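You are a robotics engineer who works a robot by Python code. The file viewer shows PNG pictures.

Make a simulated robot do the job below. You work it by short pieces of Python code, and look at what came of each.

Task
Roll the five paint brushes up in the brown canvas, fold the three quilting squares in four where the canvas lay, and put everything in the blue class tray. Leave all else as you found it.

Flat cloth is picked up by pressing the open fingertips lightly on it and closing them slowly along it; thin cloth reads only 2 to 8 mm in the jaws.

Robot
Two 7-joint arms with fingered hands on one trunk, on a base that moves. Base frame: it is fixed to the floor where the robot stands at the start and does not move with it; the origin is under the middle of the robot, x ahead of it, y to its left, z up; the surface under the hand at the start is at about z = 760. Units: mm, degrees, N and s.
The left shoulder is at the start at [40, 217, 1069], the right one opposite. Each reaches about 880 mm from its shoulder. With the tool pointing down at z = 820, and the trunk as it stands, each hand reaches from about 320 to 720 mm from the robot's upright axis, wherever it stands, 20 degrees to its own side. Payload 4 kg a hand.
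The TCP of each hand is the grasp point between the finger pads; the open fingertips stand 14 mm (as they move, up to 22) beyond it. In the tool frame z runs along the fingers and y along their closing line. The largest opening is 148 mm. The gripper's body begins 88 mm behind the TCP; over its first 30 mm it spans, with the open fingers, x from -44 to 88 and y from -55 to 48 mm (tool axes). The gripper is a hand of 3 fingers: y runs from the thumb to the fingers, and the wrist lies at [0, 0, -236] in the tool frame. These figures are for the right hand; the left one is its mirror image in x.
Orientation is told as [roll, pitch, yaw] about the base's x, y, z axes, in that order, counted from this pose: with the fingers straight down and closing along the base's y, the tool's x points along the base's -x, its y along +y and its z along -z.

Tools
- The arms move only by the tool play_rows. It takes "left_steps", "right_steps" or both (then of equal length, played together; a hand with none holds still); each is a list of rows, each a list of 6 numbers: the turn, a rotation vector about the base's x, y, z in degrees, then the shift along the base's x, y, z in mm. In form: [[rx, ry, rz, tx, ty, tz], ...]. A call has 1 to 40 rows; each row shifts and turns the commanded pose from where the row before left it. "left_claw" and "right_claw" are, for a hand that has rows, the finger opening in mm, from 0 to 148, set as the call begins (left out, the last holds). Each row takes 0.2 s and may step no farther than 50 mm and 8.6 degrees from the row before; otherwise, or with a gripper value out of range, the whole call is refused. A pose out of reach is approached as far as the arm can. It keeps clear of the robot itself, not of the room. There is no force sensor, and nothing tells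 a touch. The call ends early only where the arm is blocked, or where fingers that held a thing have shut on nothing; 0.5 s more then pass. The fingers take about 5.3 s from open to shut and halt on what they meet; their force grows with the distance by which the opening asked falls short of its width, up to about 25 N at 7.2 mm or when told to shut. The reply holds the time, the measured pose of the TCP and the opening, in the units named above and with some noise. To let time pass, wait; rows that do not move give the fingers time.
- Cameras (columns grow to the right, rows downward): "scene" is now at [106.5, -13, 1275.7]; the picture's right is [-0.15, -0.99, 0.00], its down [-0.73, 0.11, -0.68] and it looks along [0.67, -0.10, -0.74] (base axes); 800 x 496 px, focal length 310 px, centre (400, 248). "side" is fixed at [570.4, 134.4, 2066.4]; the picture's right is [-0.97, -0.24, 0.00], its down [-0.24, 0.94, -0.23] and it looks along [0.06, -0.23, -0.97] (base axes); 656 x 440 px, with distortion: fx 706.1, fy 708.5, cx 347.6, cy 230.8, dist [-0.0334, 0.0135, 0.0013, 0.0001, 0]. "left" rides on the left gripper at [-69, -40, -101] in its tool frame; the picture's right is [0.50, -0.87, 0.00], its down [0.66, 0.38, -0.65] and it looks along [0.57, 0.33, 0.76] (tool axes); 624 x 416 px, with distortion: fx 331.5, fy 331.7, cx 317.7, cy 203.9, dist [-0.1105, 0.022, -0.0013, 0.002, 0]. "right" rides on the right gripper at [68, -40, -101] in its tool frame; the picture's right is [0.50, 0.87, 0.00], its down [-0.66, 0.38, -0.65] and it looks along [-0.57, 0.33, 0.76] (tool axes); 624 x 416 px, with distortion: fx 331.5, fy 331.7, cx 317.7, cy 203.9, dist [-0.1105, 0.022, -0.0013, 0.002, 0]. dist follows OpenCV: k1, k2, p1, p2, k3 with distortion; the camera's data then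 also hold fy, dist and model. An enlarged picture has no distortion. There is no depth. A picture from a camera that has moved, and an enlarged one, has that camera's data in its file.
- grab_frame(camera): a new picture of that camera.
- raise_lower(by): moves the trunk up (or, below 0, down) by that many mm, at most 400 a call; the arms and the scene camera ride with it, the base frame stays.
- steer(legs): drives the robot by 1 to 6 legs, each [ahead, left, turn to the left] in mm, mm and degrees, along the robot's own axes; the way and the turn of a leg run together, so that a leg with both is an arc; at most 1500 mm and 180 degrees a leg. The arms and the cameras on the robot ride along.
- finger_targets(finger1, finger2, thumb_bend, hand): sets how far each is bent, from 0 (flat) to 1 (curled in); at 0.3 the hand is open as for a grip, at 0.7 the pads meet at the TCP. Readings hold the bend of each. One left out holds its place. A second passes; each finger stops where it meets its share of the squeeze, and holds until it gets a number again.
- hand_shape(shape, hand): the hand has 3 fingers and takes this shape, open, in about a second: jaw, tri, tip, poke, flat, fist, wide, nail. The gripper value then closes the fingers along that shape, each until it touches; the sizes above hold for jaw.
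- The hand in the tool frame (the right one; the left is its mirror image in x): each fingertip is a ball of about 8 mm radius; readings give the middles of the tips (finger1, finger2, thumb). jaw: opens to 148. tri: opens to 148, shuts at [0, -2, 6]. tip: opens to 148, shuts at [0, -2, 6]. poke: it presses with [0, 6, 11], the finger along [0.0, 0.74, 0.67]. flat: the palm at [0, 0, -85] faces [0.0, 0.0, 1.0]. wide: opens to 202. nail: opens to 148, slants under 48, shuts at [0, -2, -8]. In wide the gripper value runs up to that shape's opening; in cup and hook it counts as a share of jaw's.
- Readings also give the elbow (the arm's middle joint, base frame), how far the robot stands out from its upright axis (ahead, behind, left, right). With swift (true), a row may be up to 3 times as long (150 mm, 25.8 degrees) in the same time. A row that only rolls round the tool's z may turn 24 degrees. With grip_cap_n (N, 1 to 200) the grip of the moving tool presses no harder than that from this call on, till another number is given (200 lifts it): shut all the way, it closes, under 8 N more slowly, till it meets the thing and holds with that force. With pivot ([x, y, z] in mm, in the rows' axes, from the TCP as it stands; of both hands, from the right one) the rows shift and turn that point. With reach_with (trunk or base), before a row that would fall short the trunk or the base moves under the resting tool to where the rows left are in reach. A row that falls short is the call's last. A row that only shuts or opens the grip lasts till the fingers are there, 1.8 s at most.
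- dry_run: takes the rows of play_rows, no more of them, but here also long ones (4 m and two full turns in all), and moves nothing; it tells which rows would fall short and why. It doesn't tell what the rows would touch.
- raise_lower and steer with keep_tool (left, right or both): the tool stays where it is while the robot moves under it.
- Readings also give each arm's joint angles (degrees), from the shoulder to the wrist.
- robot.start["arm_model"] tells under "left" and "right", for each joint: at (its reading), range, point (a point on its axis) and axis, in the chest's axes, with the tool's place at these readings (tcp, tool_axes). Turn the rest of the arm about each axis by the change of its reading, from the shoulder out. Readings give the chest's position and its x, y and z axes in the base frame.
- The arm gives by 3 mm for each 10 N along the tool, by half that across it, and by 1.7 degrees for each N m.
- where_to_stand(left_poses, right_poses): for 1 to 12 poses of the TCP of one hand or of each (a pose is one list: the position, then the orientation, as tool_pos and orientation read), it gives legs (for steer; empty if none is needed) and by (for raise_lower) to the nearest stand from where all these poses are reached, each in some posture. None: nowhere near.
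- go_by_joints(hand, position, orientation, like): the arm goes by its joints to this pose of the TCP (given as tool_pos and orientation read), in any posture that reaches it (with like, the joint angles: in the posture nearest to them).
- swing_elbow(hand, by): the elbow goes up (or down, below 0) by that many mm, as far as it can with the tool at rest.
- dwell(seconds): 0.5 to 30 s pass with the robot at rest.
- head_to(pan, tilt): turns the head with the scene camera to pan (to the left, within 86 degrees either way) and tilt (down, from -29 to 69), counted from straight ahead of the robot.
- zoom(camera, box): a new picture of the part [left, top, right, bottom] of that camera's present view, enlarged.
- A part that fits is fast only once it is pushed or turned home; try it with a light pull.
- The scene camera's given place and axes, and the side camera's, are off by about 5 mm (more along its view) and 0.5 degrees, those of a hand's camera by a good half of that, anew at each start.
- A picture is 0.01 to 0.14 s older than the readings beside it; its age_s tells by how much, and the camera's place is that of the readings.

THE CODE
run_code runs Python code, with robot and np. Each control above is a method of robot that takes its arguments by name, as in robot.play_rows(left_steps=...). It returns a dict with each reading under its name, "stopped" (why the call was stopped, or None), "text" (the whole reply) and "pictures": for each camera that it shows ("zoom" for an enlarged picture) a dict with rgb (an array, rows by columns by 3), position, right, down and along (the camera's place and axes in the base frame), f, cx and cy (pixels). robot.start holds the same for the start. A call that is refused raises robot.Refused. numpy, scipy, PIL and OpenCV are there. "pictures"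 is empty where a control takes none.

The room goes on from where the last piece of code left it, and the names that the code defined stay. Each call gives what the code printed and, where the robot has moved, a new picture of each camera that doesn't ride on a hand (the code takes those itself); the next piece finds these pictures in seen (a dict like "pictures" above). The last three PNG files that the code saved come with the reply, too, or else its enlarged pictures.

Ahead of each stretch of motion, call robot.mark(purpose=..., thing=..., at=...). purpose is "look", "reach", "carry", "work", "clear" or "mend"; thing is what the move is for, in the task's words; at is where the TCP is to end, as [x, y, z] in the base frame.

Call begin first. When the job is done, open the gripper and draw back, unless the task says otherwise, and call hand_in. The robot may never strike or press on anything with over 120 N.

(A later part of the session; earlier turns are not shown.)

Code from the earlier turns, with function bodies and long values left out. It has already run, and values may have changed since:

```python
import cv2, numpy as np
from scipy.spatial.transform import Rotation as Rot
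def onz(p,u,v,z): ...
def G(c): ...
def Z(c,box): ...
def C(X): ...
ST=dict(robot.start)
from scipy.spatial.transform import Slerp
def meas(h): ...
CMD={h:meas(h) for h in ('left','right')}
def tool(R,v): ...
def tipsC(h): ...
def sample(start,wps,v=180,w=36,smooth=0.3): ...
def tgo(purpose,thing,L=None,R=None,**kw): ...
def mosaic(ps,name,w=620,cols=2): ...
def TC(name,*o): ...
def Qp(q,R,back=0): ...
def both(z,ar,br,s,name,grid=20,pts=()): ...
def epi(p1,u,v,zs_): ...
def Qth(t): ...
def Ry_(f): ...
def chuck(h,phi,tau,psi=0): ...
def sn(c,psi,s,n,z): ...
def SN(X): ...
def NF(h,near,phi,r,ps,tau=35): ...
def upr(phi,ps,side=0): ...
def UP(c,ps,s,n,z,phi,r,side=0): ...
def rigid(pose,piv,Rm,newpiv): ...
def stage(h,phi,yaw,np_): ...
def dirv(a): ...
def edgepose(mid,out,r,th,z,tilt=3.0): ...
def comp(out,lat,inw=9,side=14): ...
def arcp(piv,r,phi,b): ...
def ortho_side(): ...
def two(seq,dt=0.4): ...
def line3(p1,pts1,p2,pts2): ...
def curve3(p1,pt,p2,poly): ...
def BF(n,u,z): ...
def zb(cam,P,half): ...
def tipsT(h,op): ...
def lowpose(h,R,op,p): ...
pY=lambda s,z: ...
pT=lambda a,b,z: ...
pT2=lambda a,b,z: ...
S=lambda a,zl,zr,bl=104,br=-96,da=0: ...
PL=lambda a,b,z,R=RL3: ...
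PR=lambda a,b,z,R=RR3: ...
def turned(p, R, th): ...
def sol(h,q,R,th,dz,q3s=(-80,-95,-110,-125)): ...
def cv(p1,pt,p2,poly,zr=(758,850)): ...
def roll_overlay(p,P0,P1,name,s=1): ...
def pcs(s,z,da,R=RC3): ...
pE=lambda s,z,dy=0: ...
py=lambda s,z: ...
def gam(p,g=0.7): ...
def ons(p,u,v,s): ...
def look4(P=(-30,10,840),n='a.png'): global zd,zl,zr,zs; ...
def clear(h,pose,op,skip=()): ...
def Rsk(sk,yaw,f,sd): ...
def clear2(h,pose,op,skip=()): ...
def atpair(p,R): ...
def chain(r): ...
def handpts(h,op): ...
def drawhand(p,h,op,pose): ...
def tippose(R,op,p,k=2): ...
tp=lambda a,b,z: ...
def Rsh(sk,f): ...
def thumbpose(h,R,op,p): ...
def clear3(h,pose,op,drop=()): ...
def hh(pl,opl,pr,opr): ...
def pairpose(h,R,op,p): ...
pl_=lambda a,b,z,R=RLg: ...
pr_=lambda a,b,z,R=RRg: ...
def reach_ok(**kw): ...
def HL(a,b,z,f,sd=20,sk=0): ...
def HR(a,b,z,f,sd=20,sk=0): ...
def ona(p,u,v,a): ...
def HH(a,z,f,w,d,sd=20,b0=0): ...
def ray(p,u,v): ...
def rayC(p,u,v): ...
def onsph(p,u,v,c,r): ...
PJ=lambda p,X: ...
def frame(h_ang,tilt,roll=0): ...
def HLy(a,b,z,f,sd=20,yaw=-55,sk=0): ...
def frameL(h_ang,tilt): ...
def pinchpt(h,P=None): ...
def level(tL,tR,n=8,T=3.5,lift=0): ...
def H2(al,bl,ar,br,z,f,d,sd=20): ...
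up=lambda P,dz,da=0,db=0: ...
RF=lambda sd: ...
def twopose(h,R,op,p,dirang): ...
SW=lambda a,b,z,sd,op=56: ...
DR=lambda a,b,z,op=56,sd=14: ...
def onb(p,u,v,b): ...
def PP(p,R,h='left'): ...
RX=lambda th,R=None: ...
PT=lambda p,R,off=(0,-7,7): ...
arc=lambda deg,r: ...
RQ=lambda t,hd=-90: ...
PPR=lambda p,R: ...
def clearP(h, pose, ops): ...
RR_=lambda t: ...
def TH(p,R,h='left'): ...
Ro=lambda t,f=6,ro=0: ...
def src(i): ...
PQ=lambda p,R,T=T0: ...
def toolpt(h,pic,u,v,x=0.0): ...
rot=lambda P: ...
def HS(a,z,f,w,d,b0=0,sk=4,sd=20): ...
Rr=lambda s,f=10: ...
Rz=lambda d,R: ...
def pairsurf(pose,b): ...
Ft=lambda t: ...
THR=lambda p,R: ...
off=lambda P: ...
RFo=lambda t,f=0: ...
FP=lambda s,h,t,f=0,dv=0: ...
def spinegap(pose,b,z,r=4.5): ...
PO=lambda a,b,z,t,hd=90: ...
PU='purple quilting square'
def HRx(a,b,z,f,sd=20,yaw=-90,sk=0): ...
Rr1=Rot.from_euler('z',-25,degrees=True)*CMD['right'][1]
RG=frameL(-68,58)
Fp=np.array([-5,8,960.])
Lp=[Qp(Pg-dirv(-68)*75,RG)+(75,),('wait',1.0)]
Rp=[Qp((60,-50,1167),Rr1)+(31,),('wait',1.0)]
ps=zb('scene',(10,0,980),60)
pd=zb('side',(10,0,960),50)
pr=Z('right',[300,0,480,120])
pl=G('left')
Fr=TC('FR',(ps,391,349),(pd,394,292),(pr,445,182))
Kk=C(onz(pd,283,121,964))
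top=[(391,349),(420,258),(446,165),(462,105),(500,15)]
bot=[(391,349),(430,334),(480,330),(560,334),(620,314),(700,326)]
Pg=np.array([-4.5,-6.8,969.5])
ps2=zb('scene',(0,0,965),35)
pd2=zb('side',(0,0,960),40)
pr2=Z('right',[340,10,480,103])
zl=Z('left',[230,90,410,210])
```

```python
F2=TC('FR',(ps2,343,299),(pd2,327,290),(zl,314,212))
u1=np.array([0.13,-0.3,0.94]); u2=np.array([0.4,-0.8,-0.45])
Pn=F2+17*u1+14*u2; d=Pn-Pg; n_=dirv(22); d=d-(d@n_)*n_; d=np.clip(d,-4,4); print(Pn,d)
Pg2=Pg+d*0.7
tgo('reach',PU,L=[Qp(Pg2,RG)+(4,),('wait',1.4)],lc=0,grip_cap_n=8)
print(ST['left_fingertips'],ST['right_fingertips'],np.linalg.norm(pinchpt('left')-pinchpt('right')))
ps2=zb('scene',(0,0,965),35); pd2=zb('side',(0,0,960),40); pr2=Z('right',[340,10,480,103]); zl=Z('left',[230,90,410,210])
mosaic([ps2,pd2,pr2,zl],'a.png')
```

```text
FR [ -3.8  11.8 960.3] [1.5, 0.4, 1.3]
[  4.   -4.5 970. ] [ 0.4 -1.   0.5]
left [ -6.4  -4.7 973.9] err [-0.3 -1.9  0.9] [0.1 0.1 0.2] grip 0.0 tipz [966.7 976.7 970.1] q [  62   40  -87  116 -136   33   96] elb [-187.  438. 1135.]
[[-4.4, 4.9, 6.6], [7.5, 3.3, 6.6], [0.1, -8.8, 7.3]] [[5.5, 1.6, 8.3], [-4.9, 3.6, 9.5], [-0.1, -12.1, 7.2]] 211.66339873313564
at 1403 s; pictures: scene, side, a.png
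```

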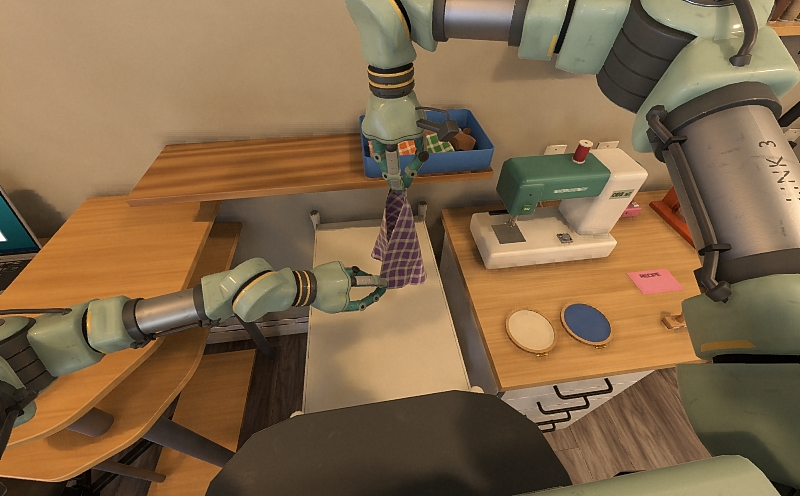

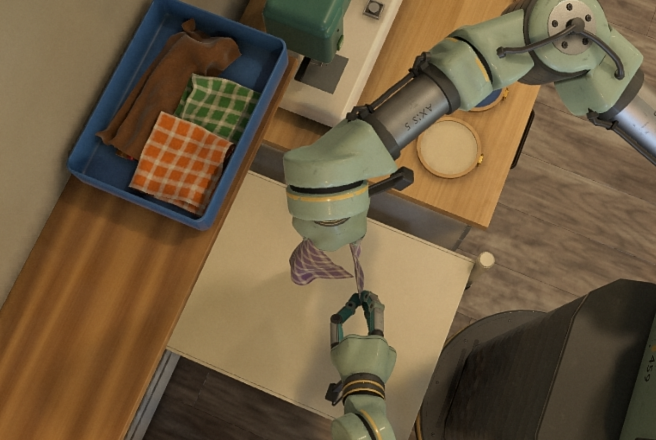

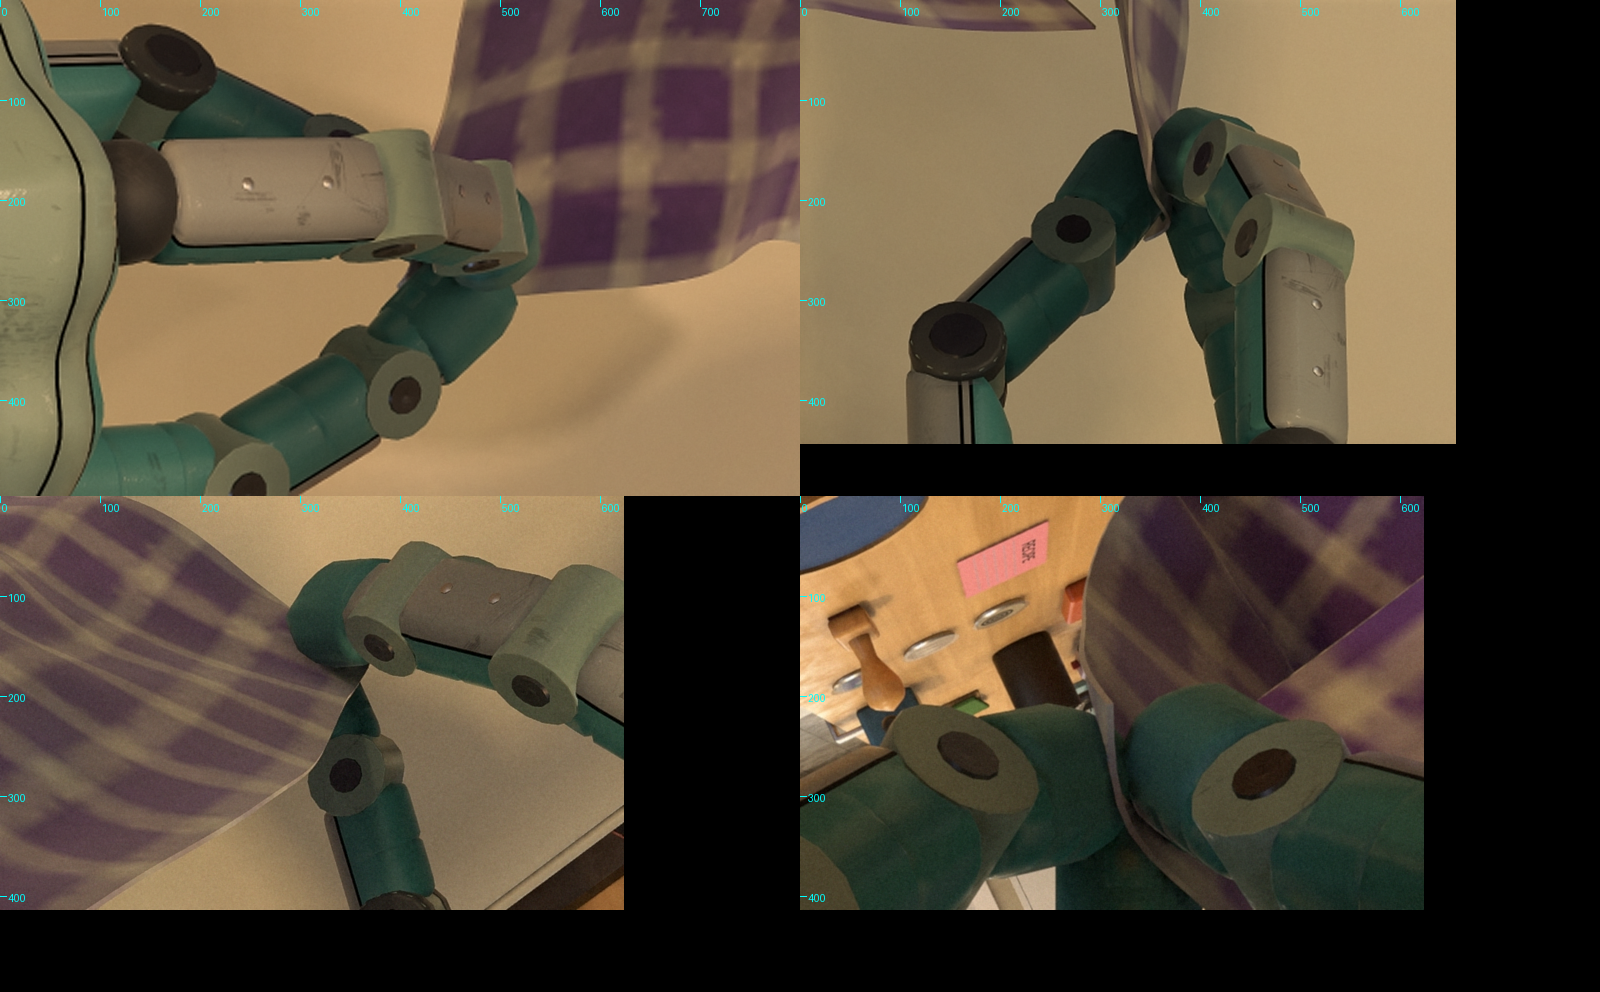

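```python
oL=np.array([0,-2.4,7.0]); oR=np.array([0,-4.8,8.0])
tp=lambda h,P=None: (CMD[h] if P is None else P)[0]+tool((CMD[h] if P is None else P)[1],oL if h=='left' else oR)
print(tp('left'),tp('right'),np.linalg.norm(tp('left')-tp('right')), np.linalg.norm(tp('left',meas('left'))-tp('right',meas('right'))))
def H3(al,bl,ar,br,z,f,d,yaw=-55,sd=24,dz=0): return (PT((al,bl,z+dz),Rsk(0,90,f,-20),oL),PT((ar,br,z),Rsk(0,yaw,f,sd),oR),d)
HP=lambda a,z,f,w,d,sk=0,b0=0: H3(a,b0+w/2,a+sk,b0-w/2,z,f,d)
def level2(tL,tR,n=8,T=3.5,lift=0):
    l0,r0=tp('left'),tp('right'); l1,r1=tp('left',tL),tp('right',tR)
    v0,v1=l0-r0,l1-r1; L0,L1=np.linalg.norm(v0),np.linalg.norm(v1); u0,u1=v0/L0,v1/L1; om=np.arccos(np.clip(u0@u1,-1,1))
    sL=Slerp([0,1],Rot.concatenate([CMD['left'][1],tL[1]])); sR=Slerp([0,1],Rot.concatenate([CMD['right'][1],tR[1]]))
    seq=[]
    for t in np.linspace(0,1,n+1)[1:]:
        u=(np.sin((1-t)*om)*u0+np.sin(t*om)*u1)/np.sin(om); v=u*(L0+(L1-L0)*min(1,2*t))
        r=r0+(r1-r0)*t+np.array([0,0,lift*np.sin(np.pi*t)])
        seq.append((PT(r+v,sL(t),oL),PT(r,sR(t),oR),T/n))
    return seq
w=205
tL,tR,_=HP(-70,1068,0,w,1)
kw=two(level2(tL,tR,n=8,T=3.2,lift=12))
SL=sample(CMD['left'],kw['L'],smooth=0.5,w=42); SR=sample(CMD['right'],kw['R'],smooth=0.5,w=42)
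print([round(np.linalg.norm(tp('left',a)-tp('right',b))) for a,b in zip(SL,SR)],min(hh(a,0,b,0) for a,b in zip(SL,SR)),len(SL),len(SR))
rest=[HP(-110,1055,-7,w,0.8),HP(-175,1025,-17,w,0.8),HP(-207,1012,-20,w,0.7),HP(-210,930,-20,w,0.8),HP(-100,870,-6,w,0.6),HP(152,812,21,w,1.5),HP(33,855,19,w,0.8),HP(-30,778,18,w,0.8)]
print(reach_ok(**kw,smooth=0.5,w=42),reach_ok(**two(level2(tL,tR,n=8,T=3.2,lift=12)+rest),smooth=0.5,w=42))
```

```text
[ -1.7  -7.4 969.3] [  61.3  -54.7 1165.3] 211.18715606013222 210.10068814602658
[211, 210, 209, 208, 207, 207, 206, 205, 205, 204, 204, 204, 204, 204, 204, 204, 204, 205, 205] 144 19 19
True True
at 1404 s; pictures: scene, side
```

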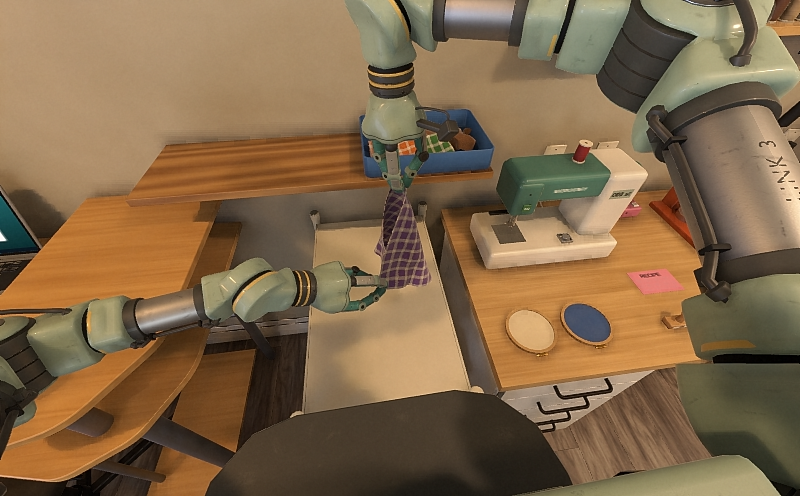

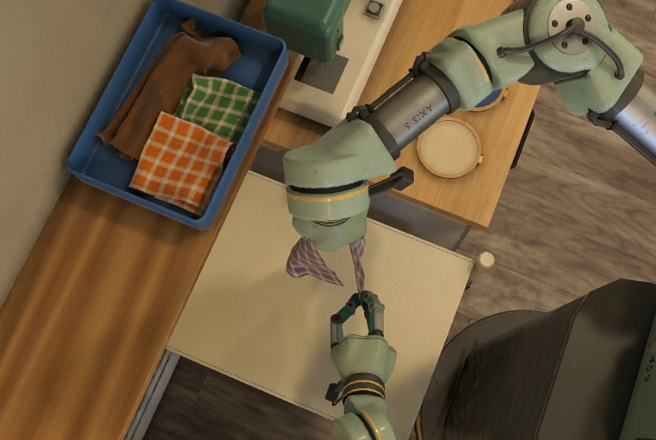

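```python
tgo('carry',PU,**kw,smooth=0.5,w=42,grip_cap_n=7)
print(ST['left_fingertips'],ST['right_fingertips'])
mosaic([zb('scene',(-70,0,960),140),zb('side',(-70,0,960),100),G('left'),G('right')],'a.png')
```

```text
left [ -72.5  103.2 1075.2] err [-0.1 -1.7  0.6] [ 0.  -0.1  0.1] grip 0.0 tipz [1067.6 1070.8 1068.4] q [ 105   41 -104  122  -98   72   56] elb [-166.  446. 1341.]
right [ -66.7 -106.  1076.2] err [-0.7 -2.8 -0.2] [-0.4  0.1  0. ] grip 0.0 tipz [1070.8 1067.  1066.8] q [  57   36  -38  124 -142  134  173] elb [-158. -404. 1123.]
[[-3.7, 3.4, 6.7], [6.0, 3.2, 6.9], [0.1, -8.8, 7.3]] [[5.5, 1.6, 8.3], [-6.2, 2.9, 8.5], [-0.1, -12.1, 7.2]]
at 1409 s; pictures: scene, side, a.png
```

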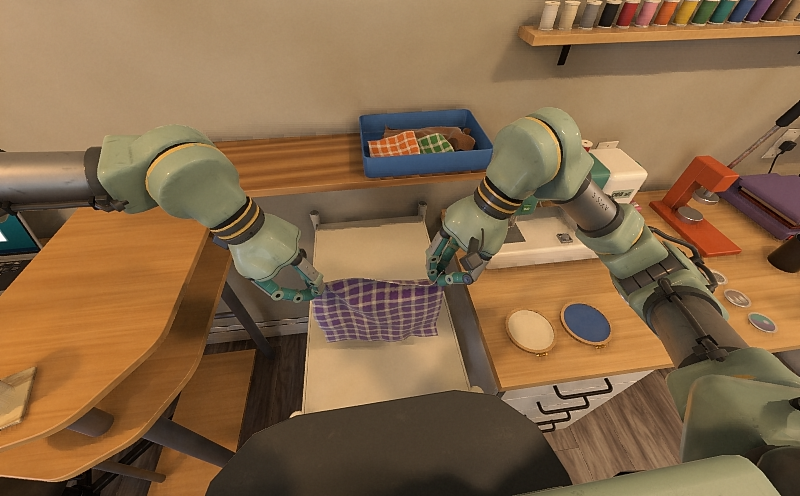

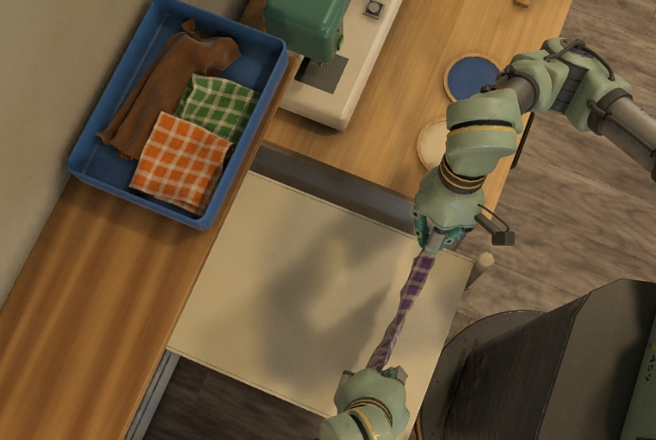

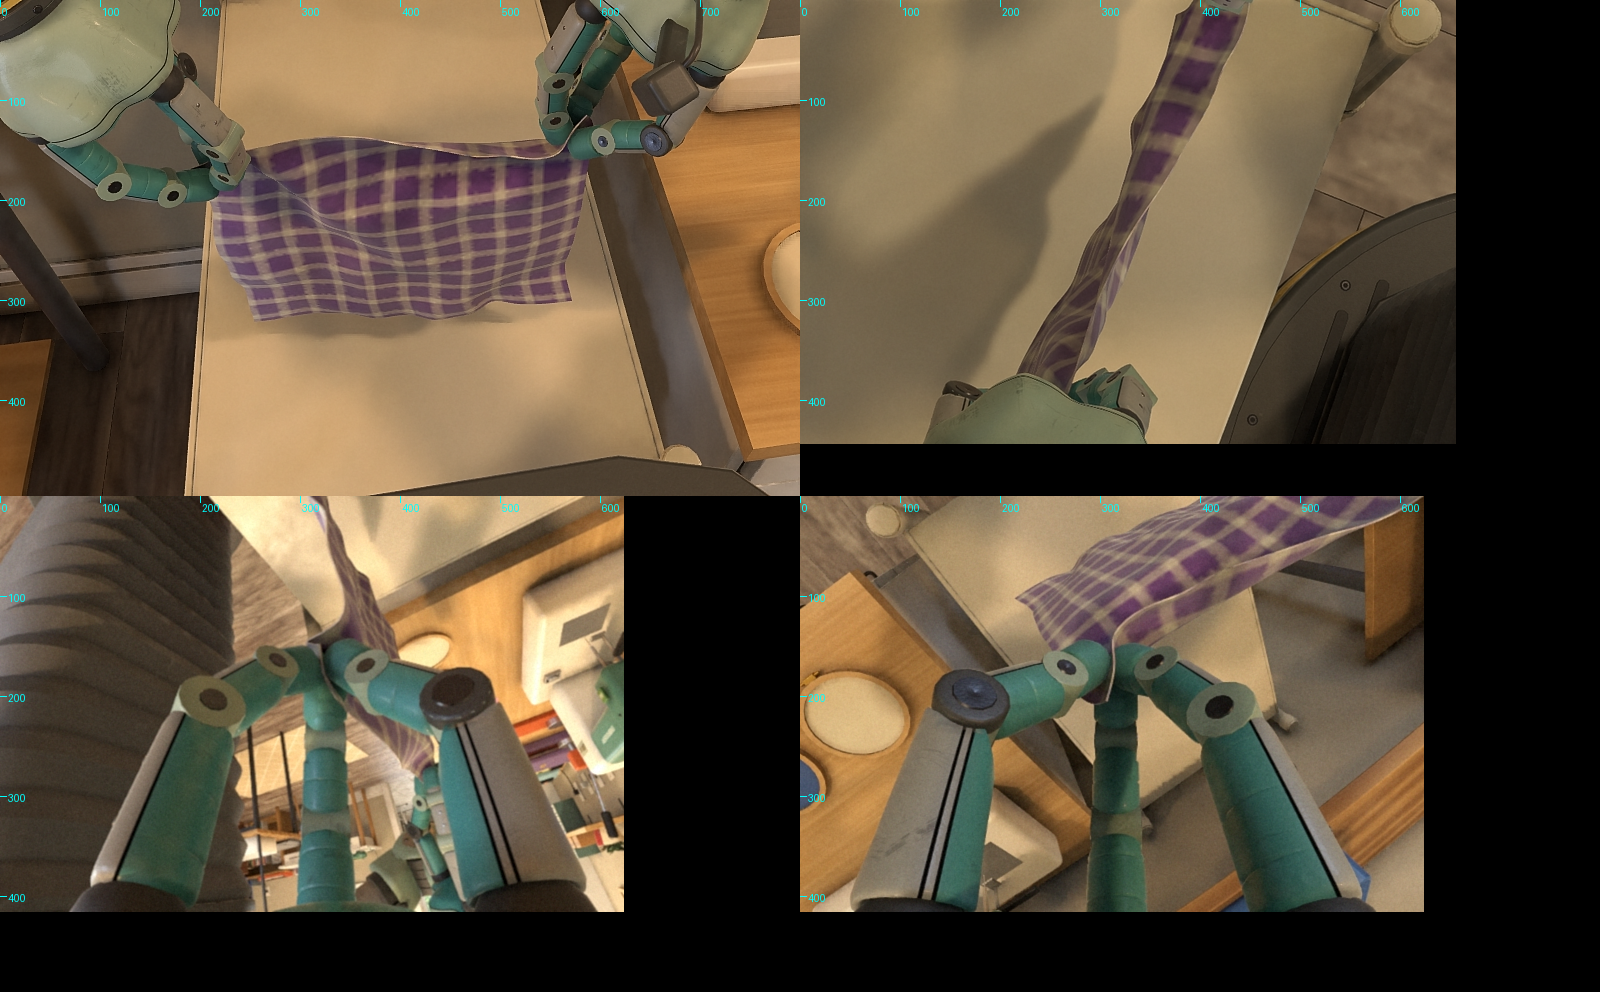

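```python
def H3(al,bl,ar,br,z,f,d,yaw=-52,sd=23,dz=0): return (PT((al,bl,z+dz),Rsk(0,90,f,-20),oL),PT((ar,br,z),Rsk(0,yaw,f,sd),oR),d)
w=205
seq=[HP(-115,1052,-8,w,0.7),HP(-172,1027,-17,w,0.8),HP(-204,1012,-20,w,0.7),HP(-209,1000,-20,w,0.5),HP(-209,985,-20,w,0.4),HP(-207,930,-20,w,0.8)]
tgo('work',PU,**two(seq),smooth=0.6,grip_cap_n=7)
pd=zb('side',(-190,0,800),120); mosaic([G('left'),G('right'),pd],'a.png')
```

```text
left [-207.3  103.8  937.9] err [-0.3 -1.1  0.9] [ 0.3 -0.3  0.1] grip 0.0 tipz [931.9 934.8 928.5] q [  85   41 -112  130 -105   64   67] elb [-161.  447. 1238.]
right [-201.8 -105.   936.5] err [-1.2 -2.  -0.2] [0.  0.1 0. ] grip 0.0 tipz [932.  925.9 930.8] q [  26   34  -34  131 -152  140  167] elb [-267. -397. 1002.]
at 1414 s; pictures: scene, side, a.png
```

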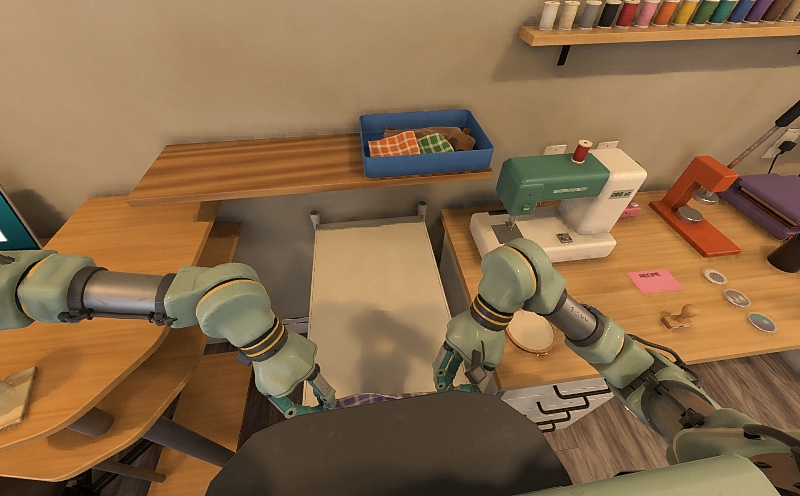

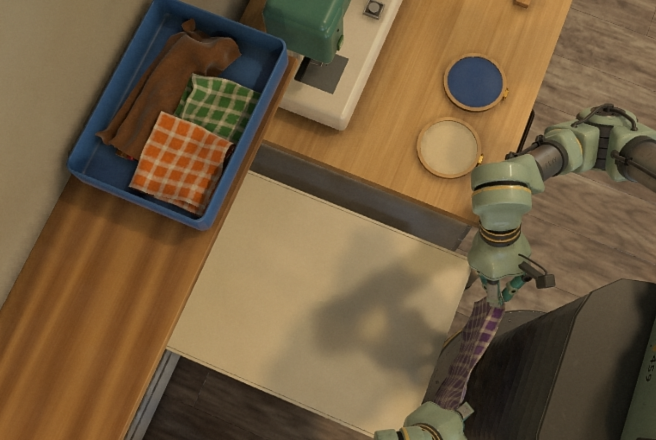

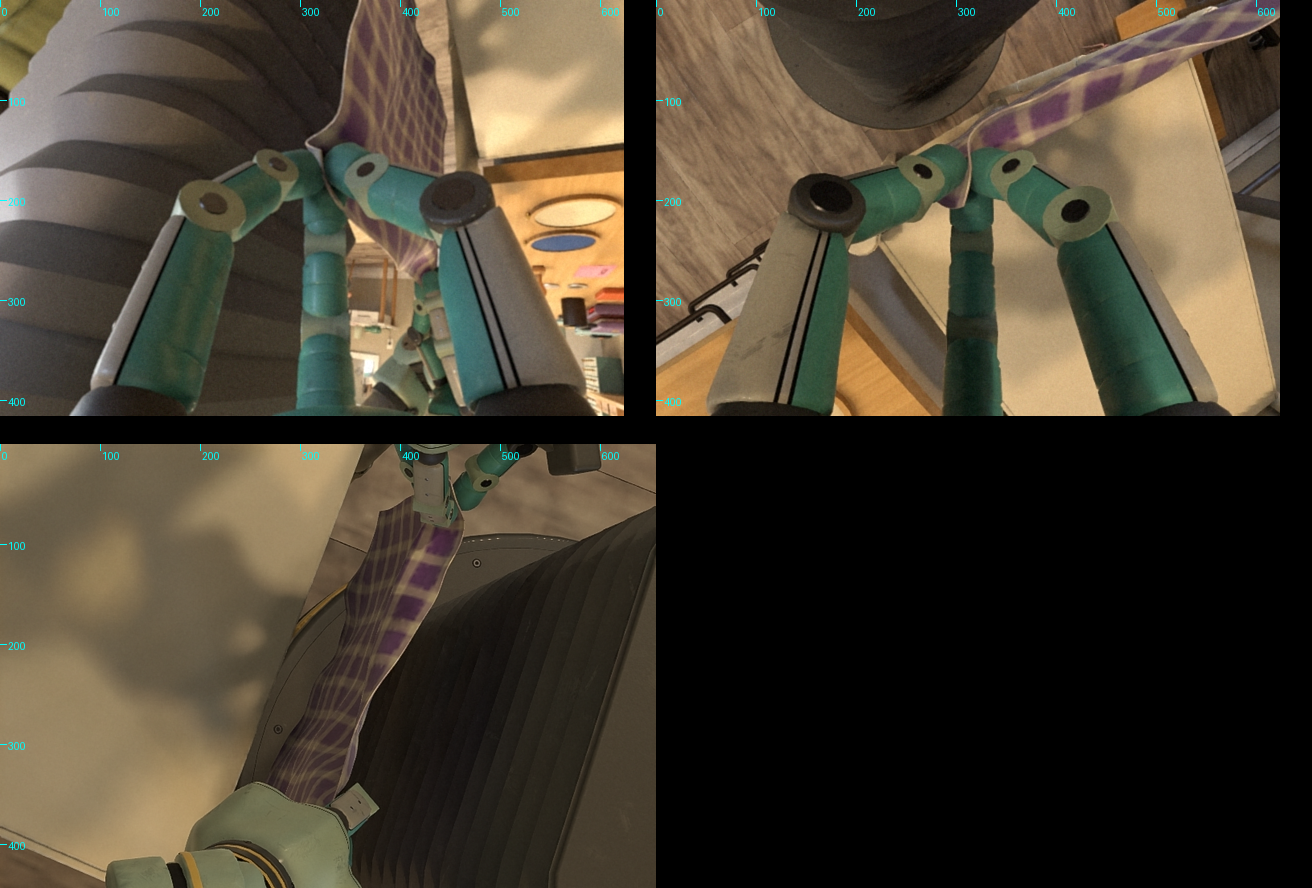

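```python
seq=[HP(-162,905,-15,w,0.5,sk=1),HP(-97,870,-6,w,0.6,sk=2),HP(-27,842,4,w,0.6,sk=3),HP(63,820,14,w,0.7,sk=3),HP(155,812,21,w,0.8,sk=3)]
tgo('work',PU,**two(seq),smooth=0.5,grip_cap_n=7)
ps=zb('scene',(40,0,780),100); pd=zb('side',(40,0,780),120); mosaic([ps,pd,G('left'),G('right')],'a.png'); both(762,(-100,170),(-160,160),2.8,'b.png')
```

```text
left [150.3 103.  817.2] err [-0.1 -1.9 -0.1] [-0.1  0.   0. ] grip 0.0 tipz [808.3 811.9 814. ] q [  73   23 -108   68 -109   38   36] elb [-119.  345. 1163.]
right [ 157.2 -104.8  820.4] err [-1.2 -1.9 -0.9] [-0.1 -0.1  0. ] grip 0.0 tipz [814.4 813.3 808.1] q [  42   20  -41   70 -151   77  143] elb [-179. -316. 1029.]
at 1419 s; pictures: scene, side, a.png, b.png
```

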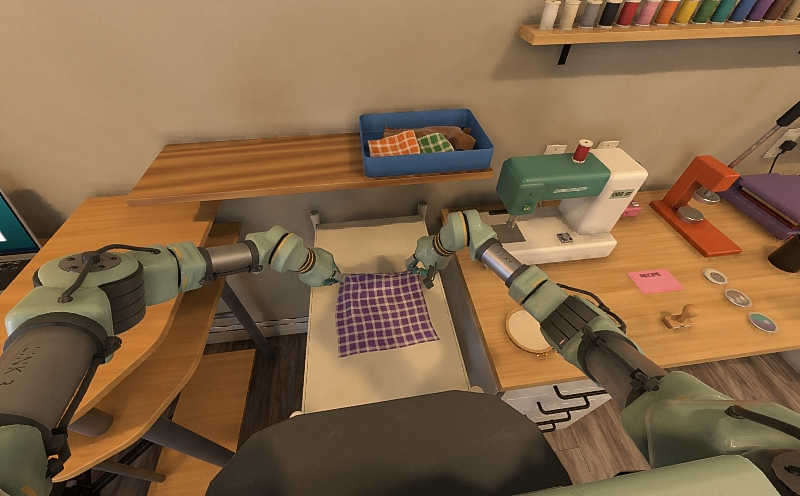

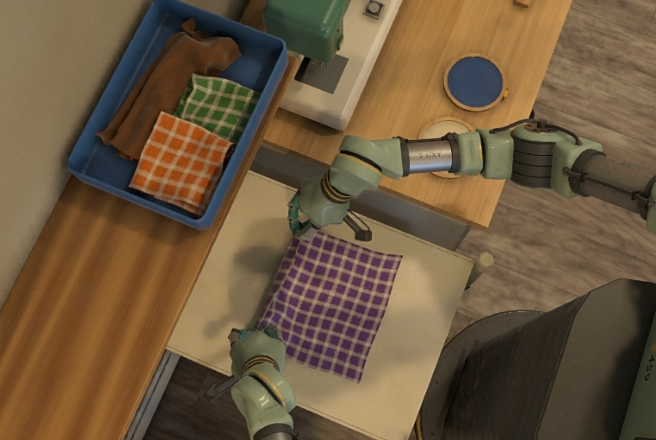

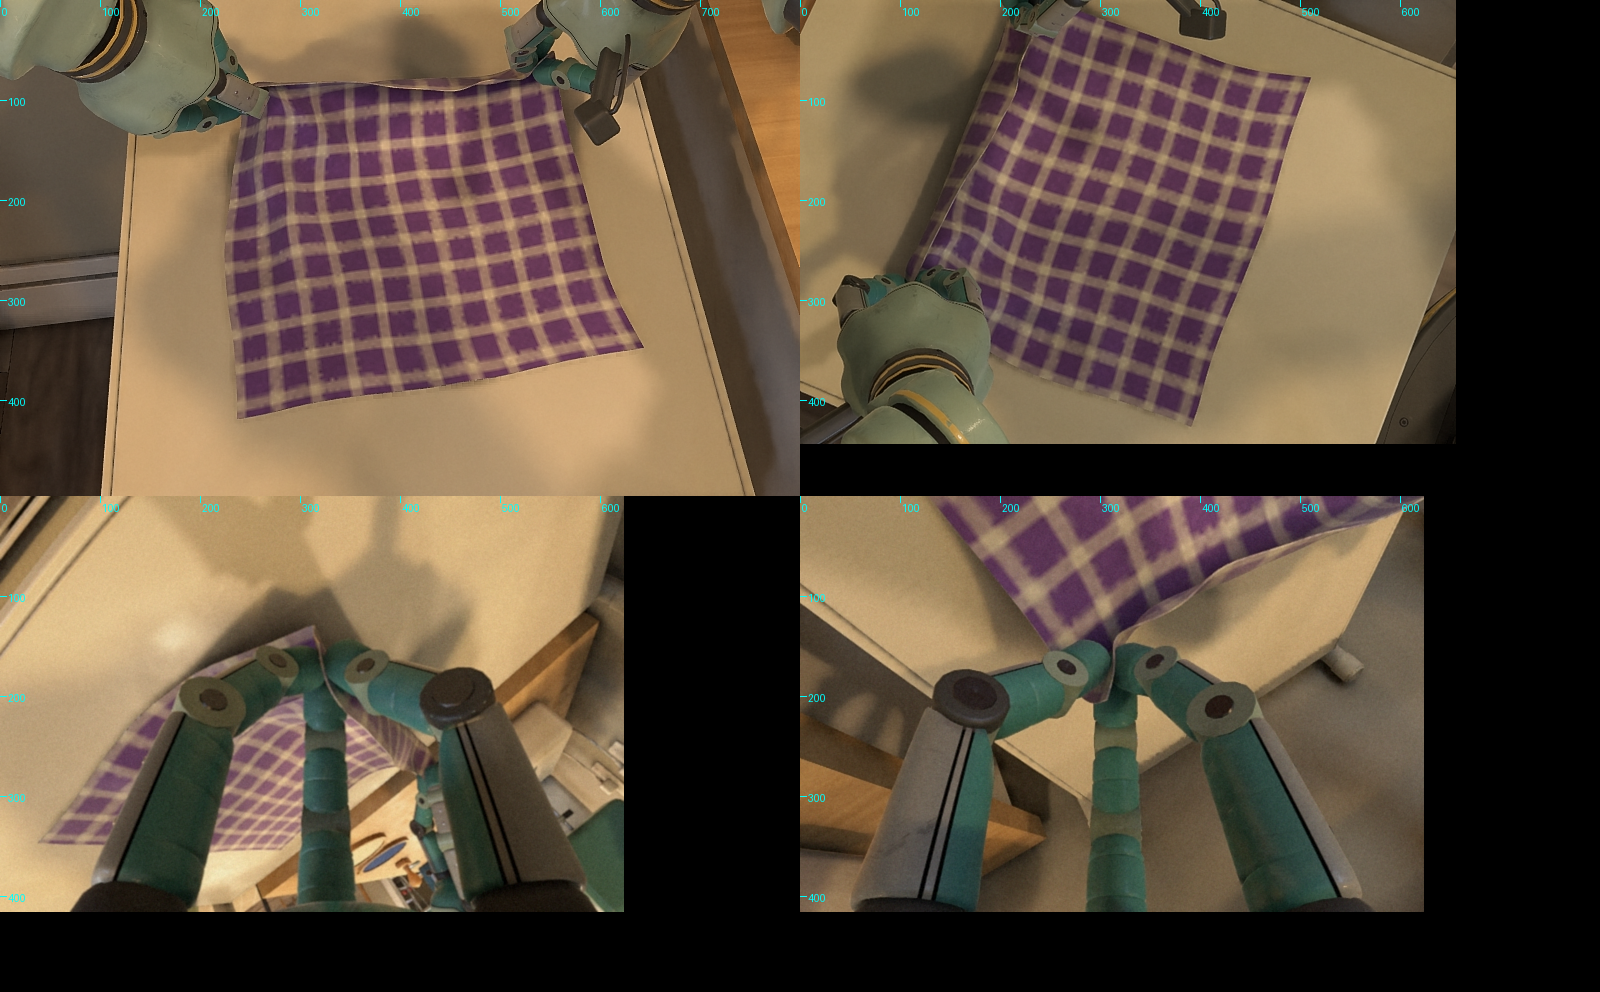

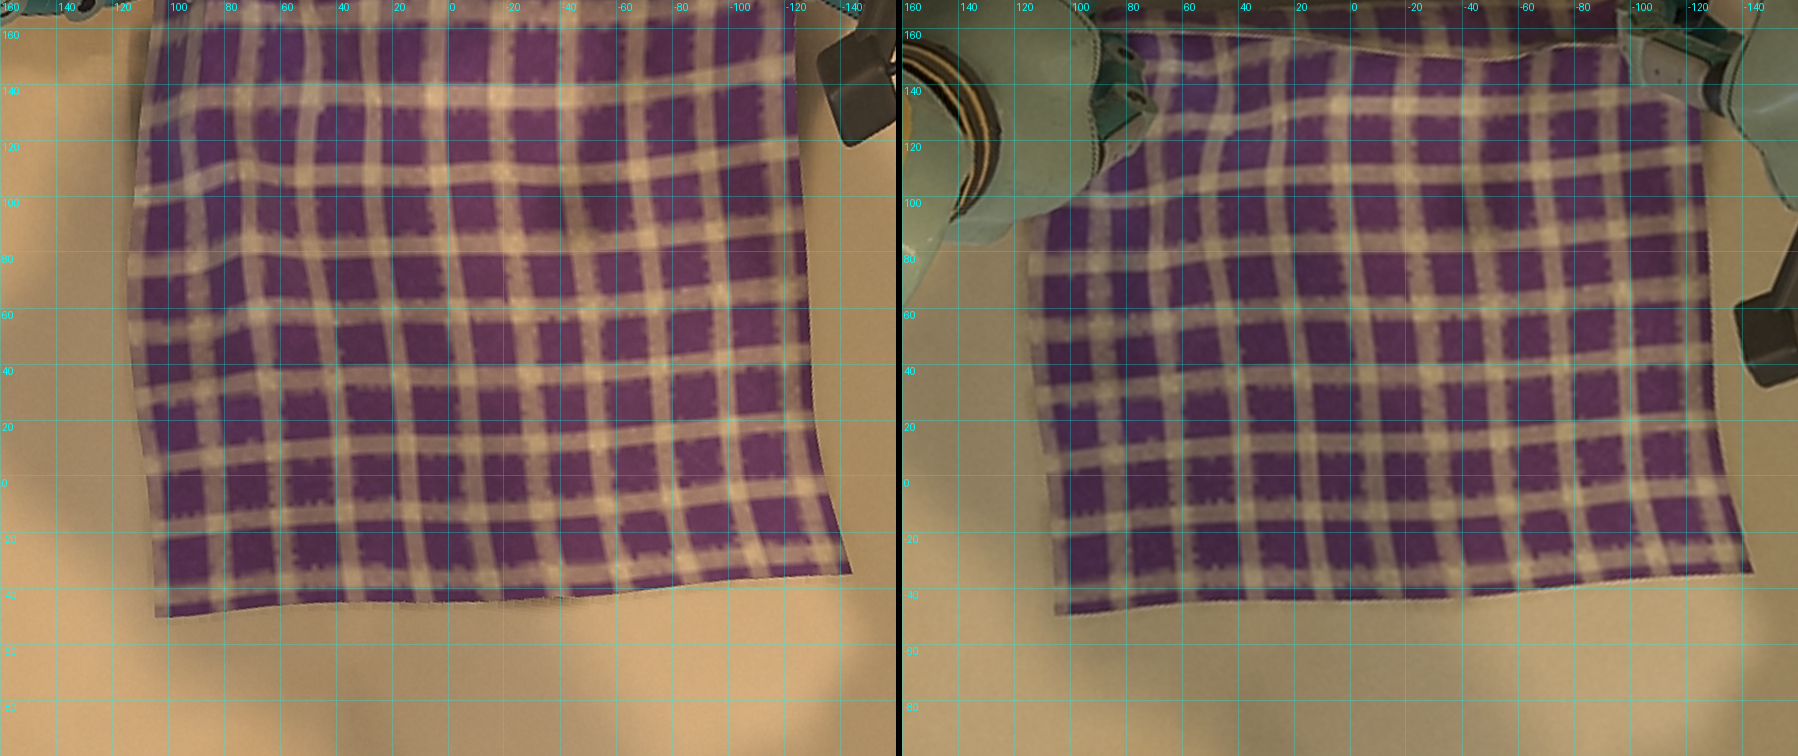

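```python
def F1(da,z,f,d,fr): 
    return H3(-27+da,102.5+(86-102.5)*fr,-18.5+da-4*(1-fr),-102.5+(-120.5+102.5)*fr,z,f,d,yaw=-56)
seq=[F1(159,835,21,0.4,0.15),F1(112,858,21,0.5,0.4),F1(62,855,19,0.5,0.68),F1(21,828,18,0.5,0.9),F1(0,796,18,0.5,1),F1(0,778,18,0.6,1)]
tgo('work',PU,**two(seq),smooth=0.5,grip_cap_n=7)
ps=zb('scene',(0,0,780),100); pd=zb('side',(0,0,780),120); mosaic([ps,pd,G('left'),G('right')],'a.png'); both(764,(-100,110),(-170,150),2.8,'b.png')
```

```text
left [-32.2  86.7 783.5] err [-0.8 -1.7 -0. ] [ 0.4 -0.1  0.2] grip 0.0 tipz [774.7 778.2 779.7] q [  66   33 -112  106 -157   51   79] elb [-162.  404. 1132.]
right [ -19.  -123.2  786.9] err [-1.6 -2.  -0.3] [-0.1 -0.  -0.1] grip 0.0 tipz [781.1 779.2 775. ] q [  19   33  -40  106 -161   82  162] elb [-303. -394.  981.]
at 1423 s; pictures: scene, side, a.png, b.png
```

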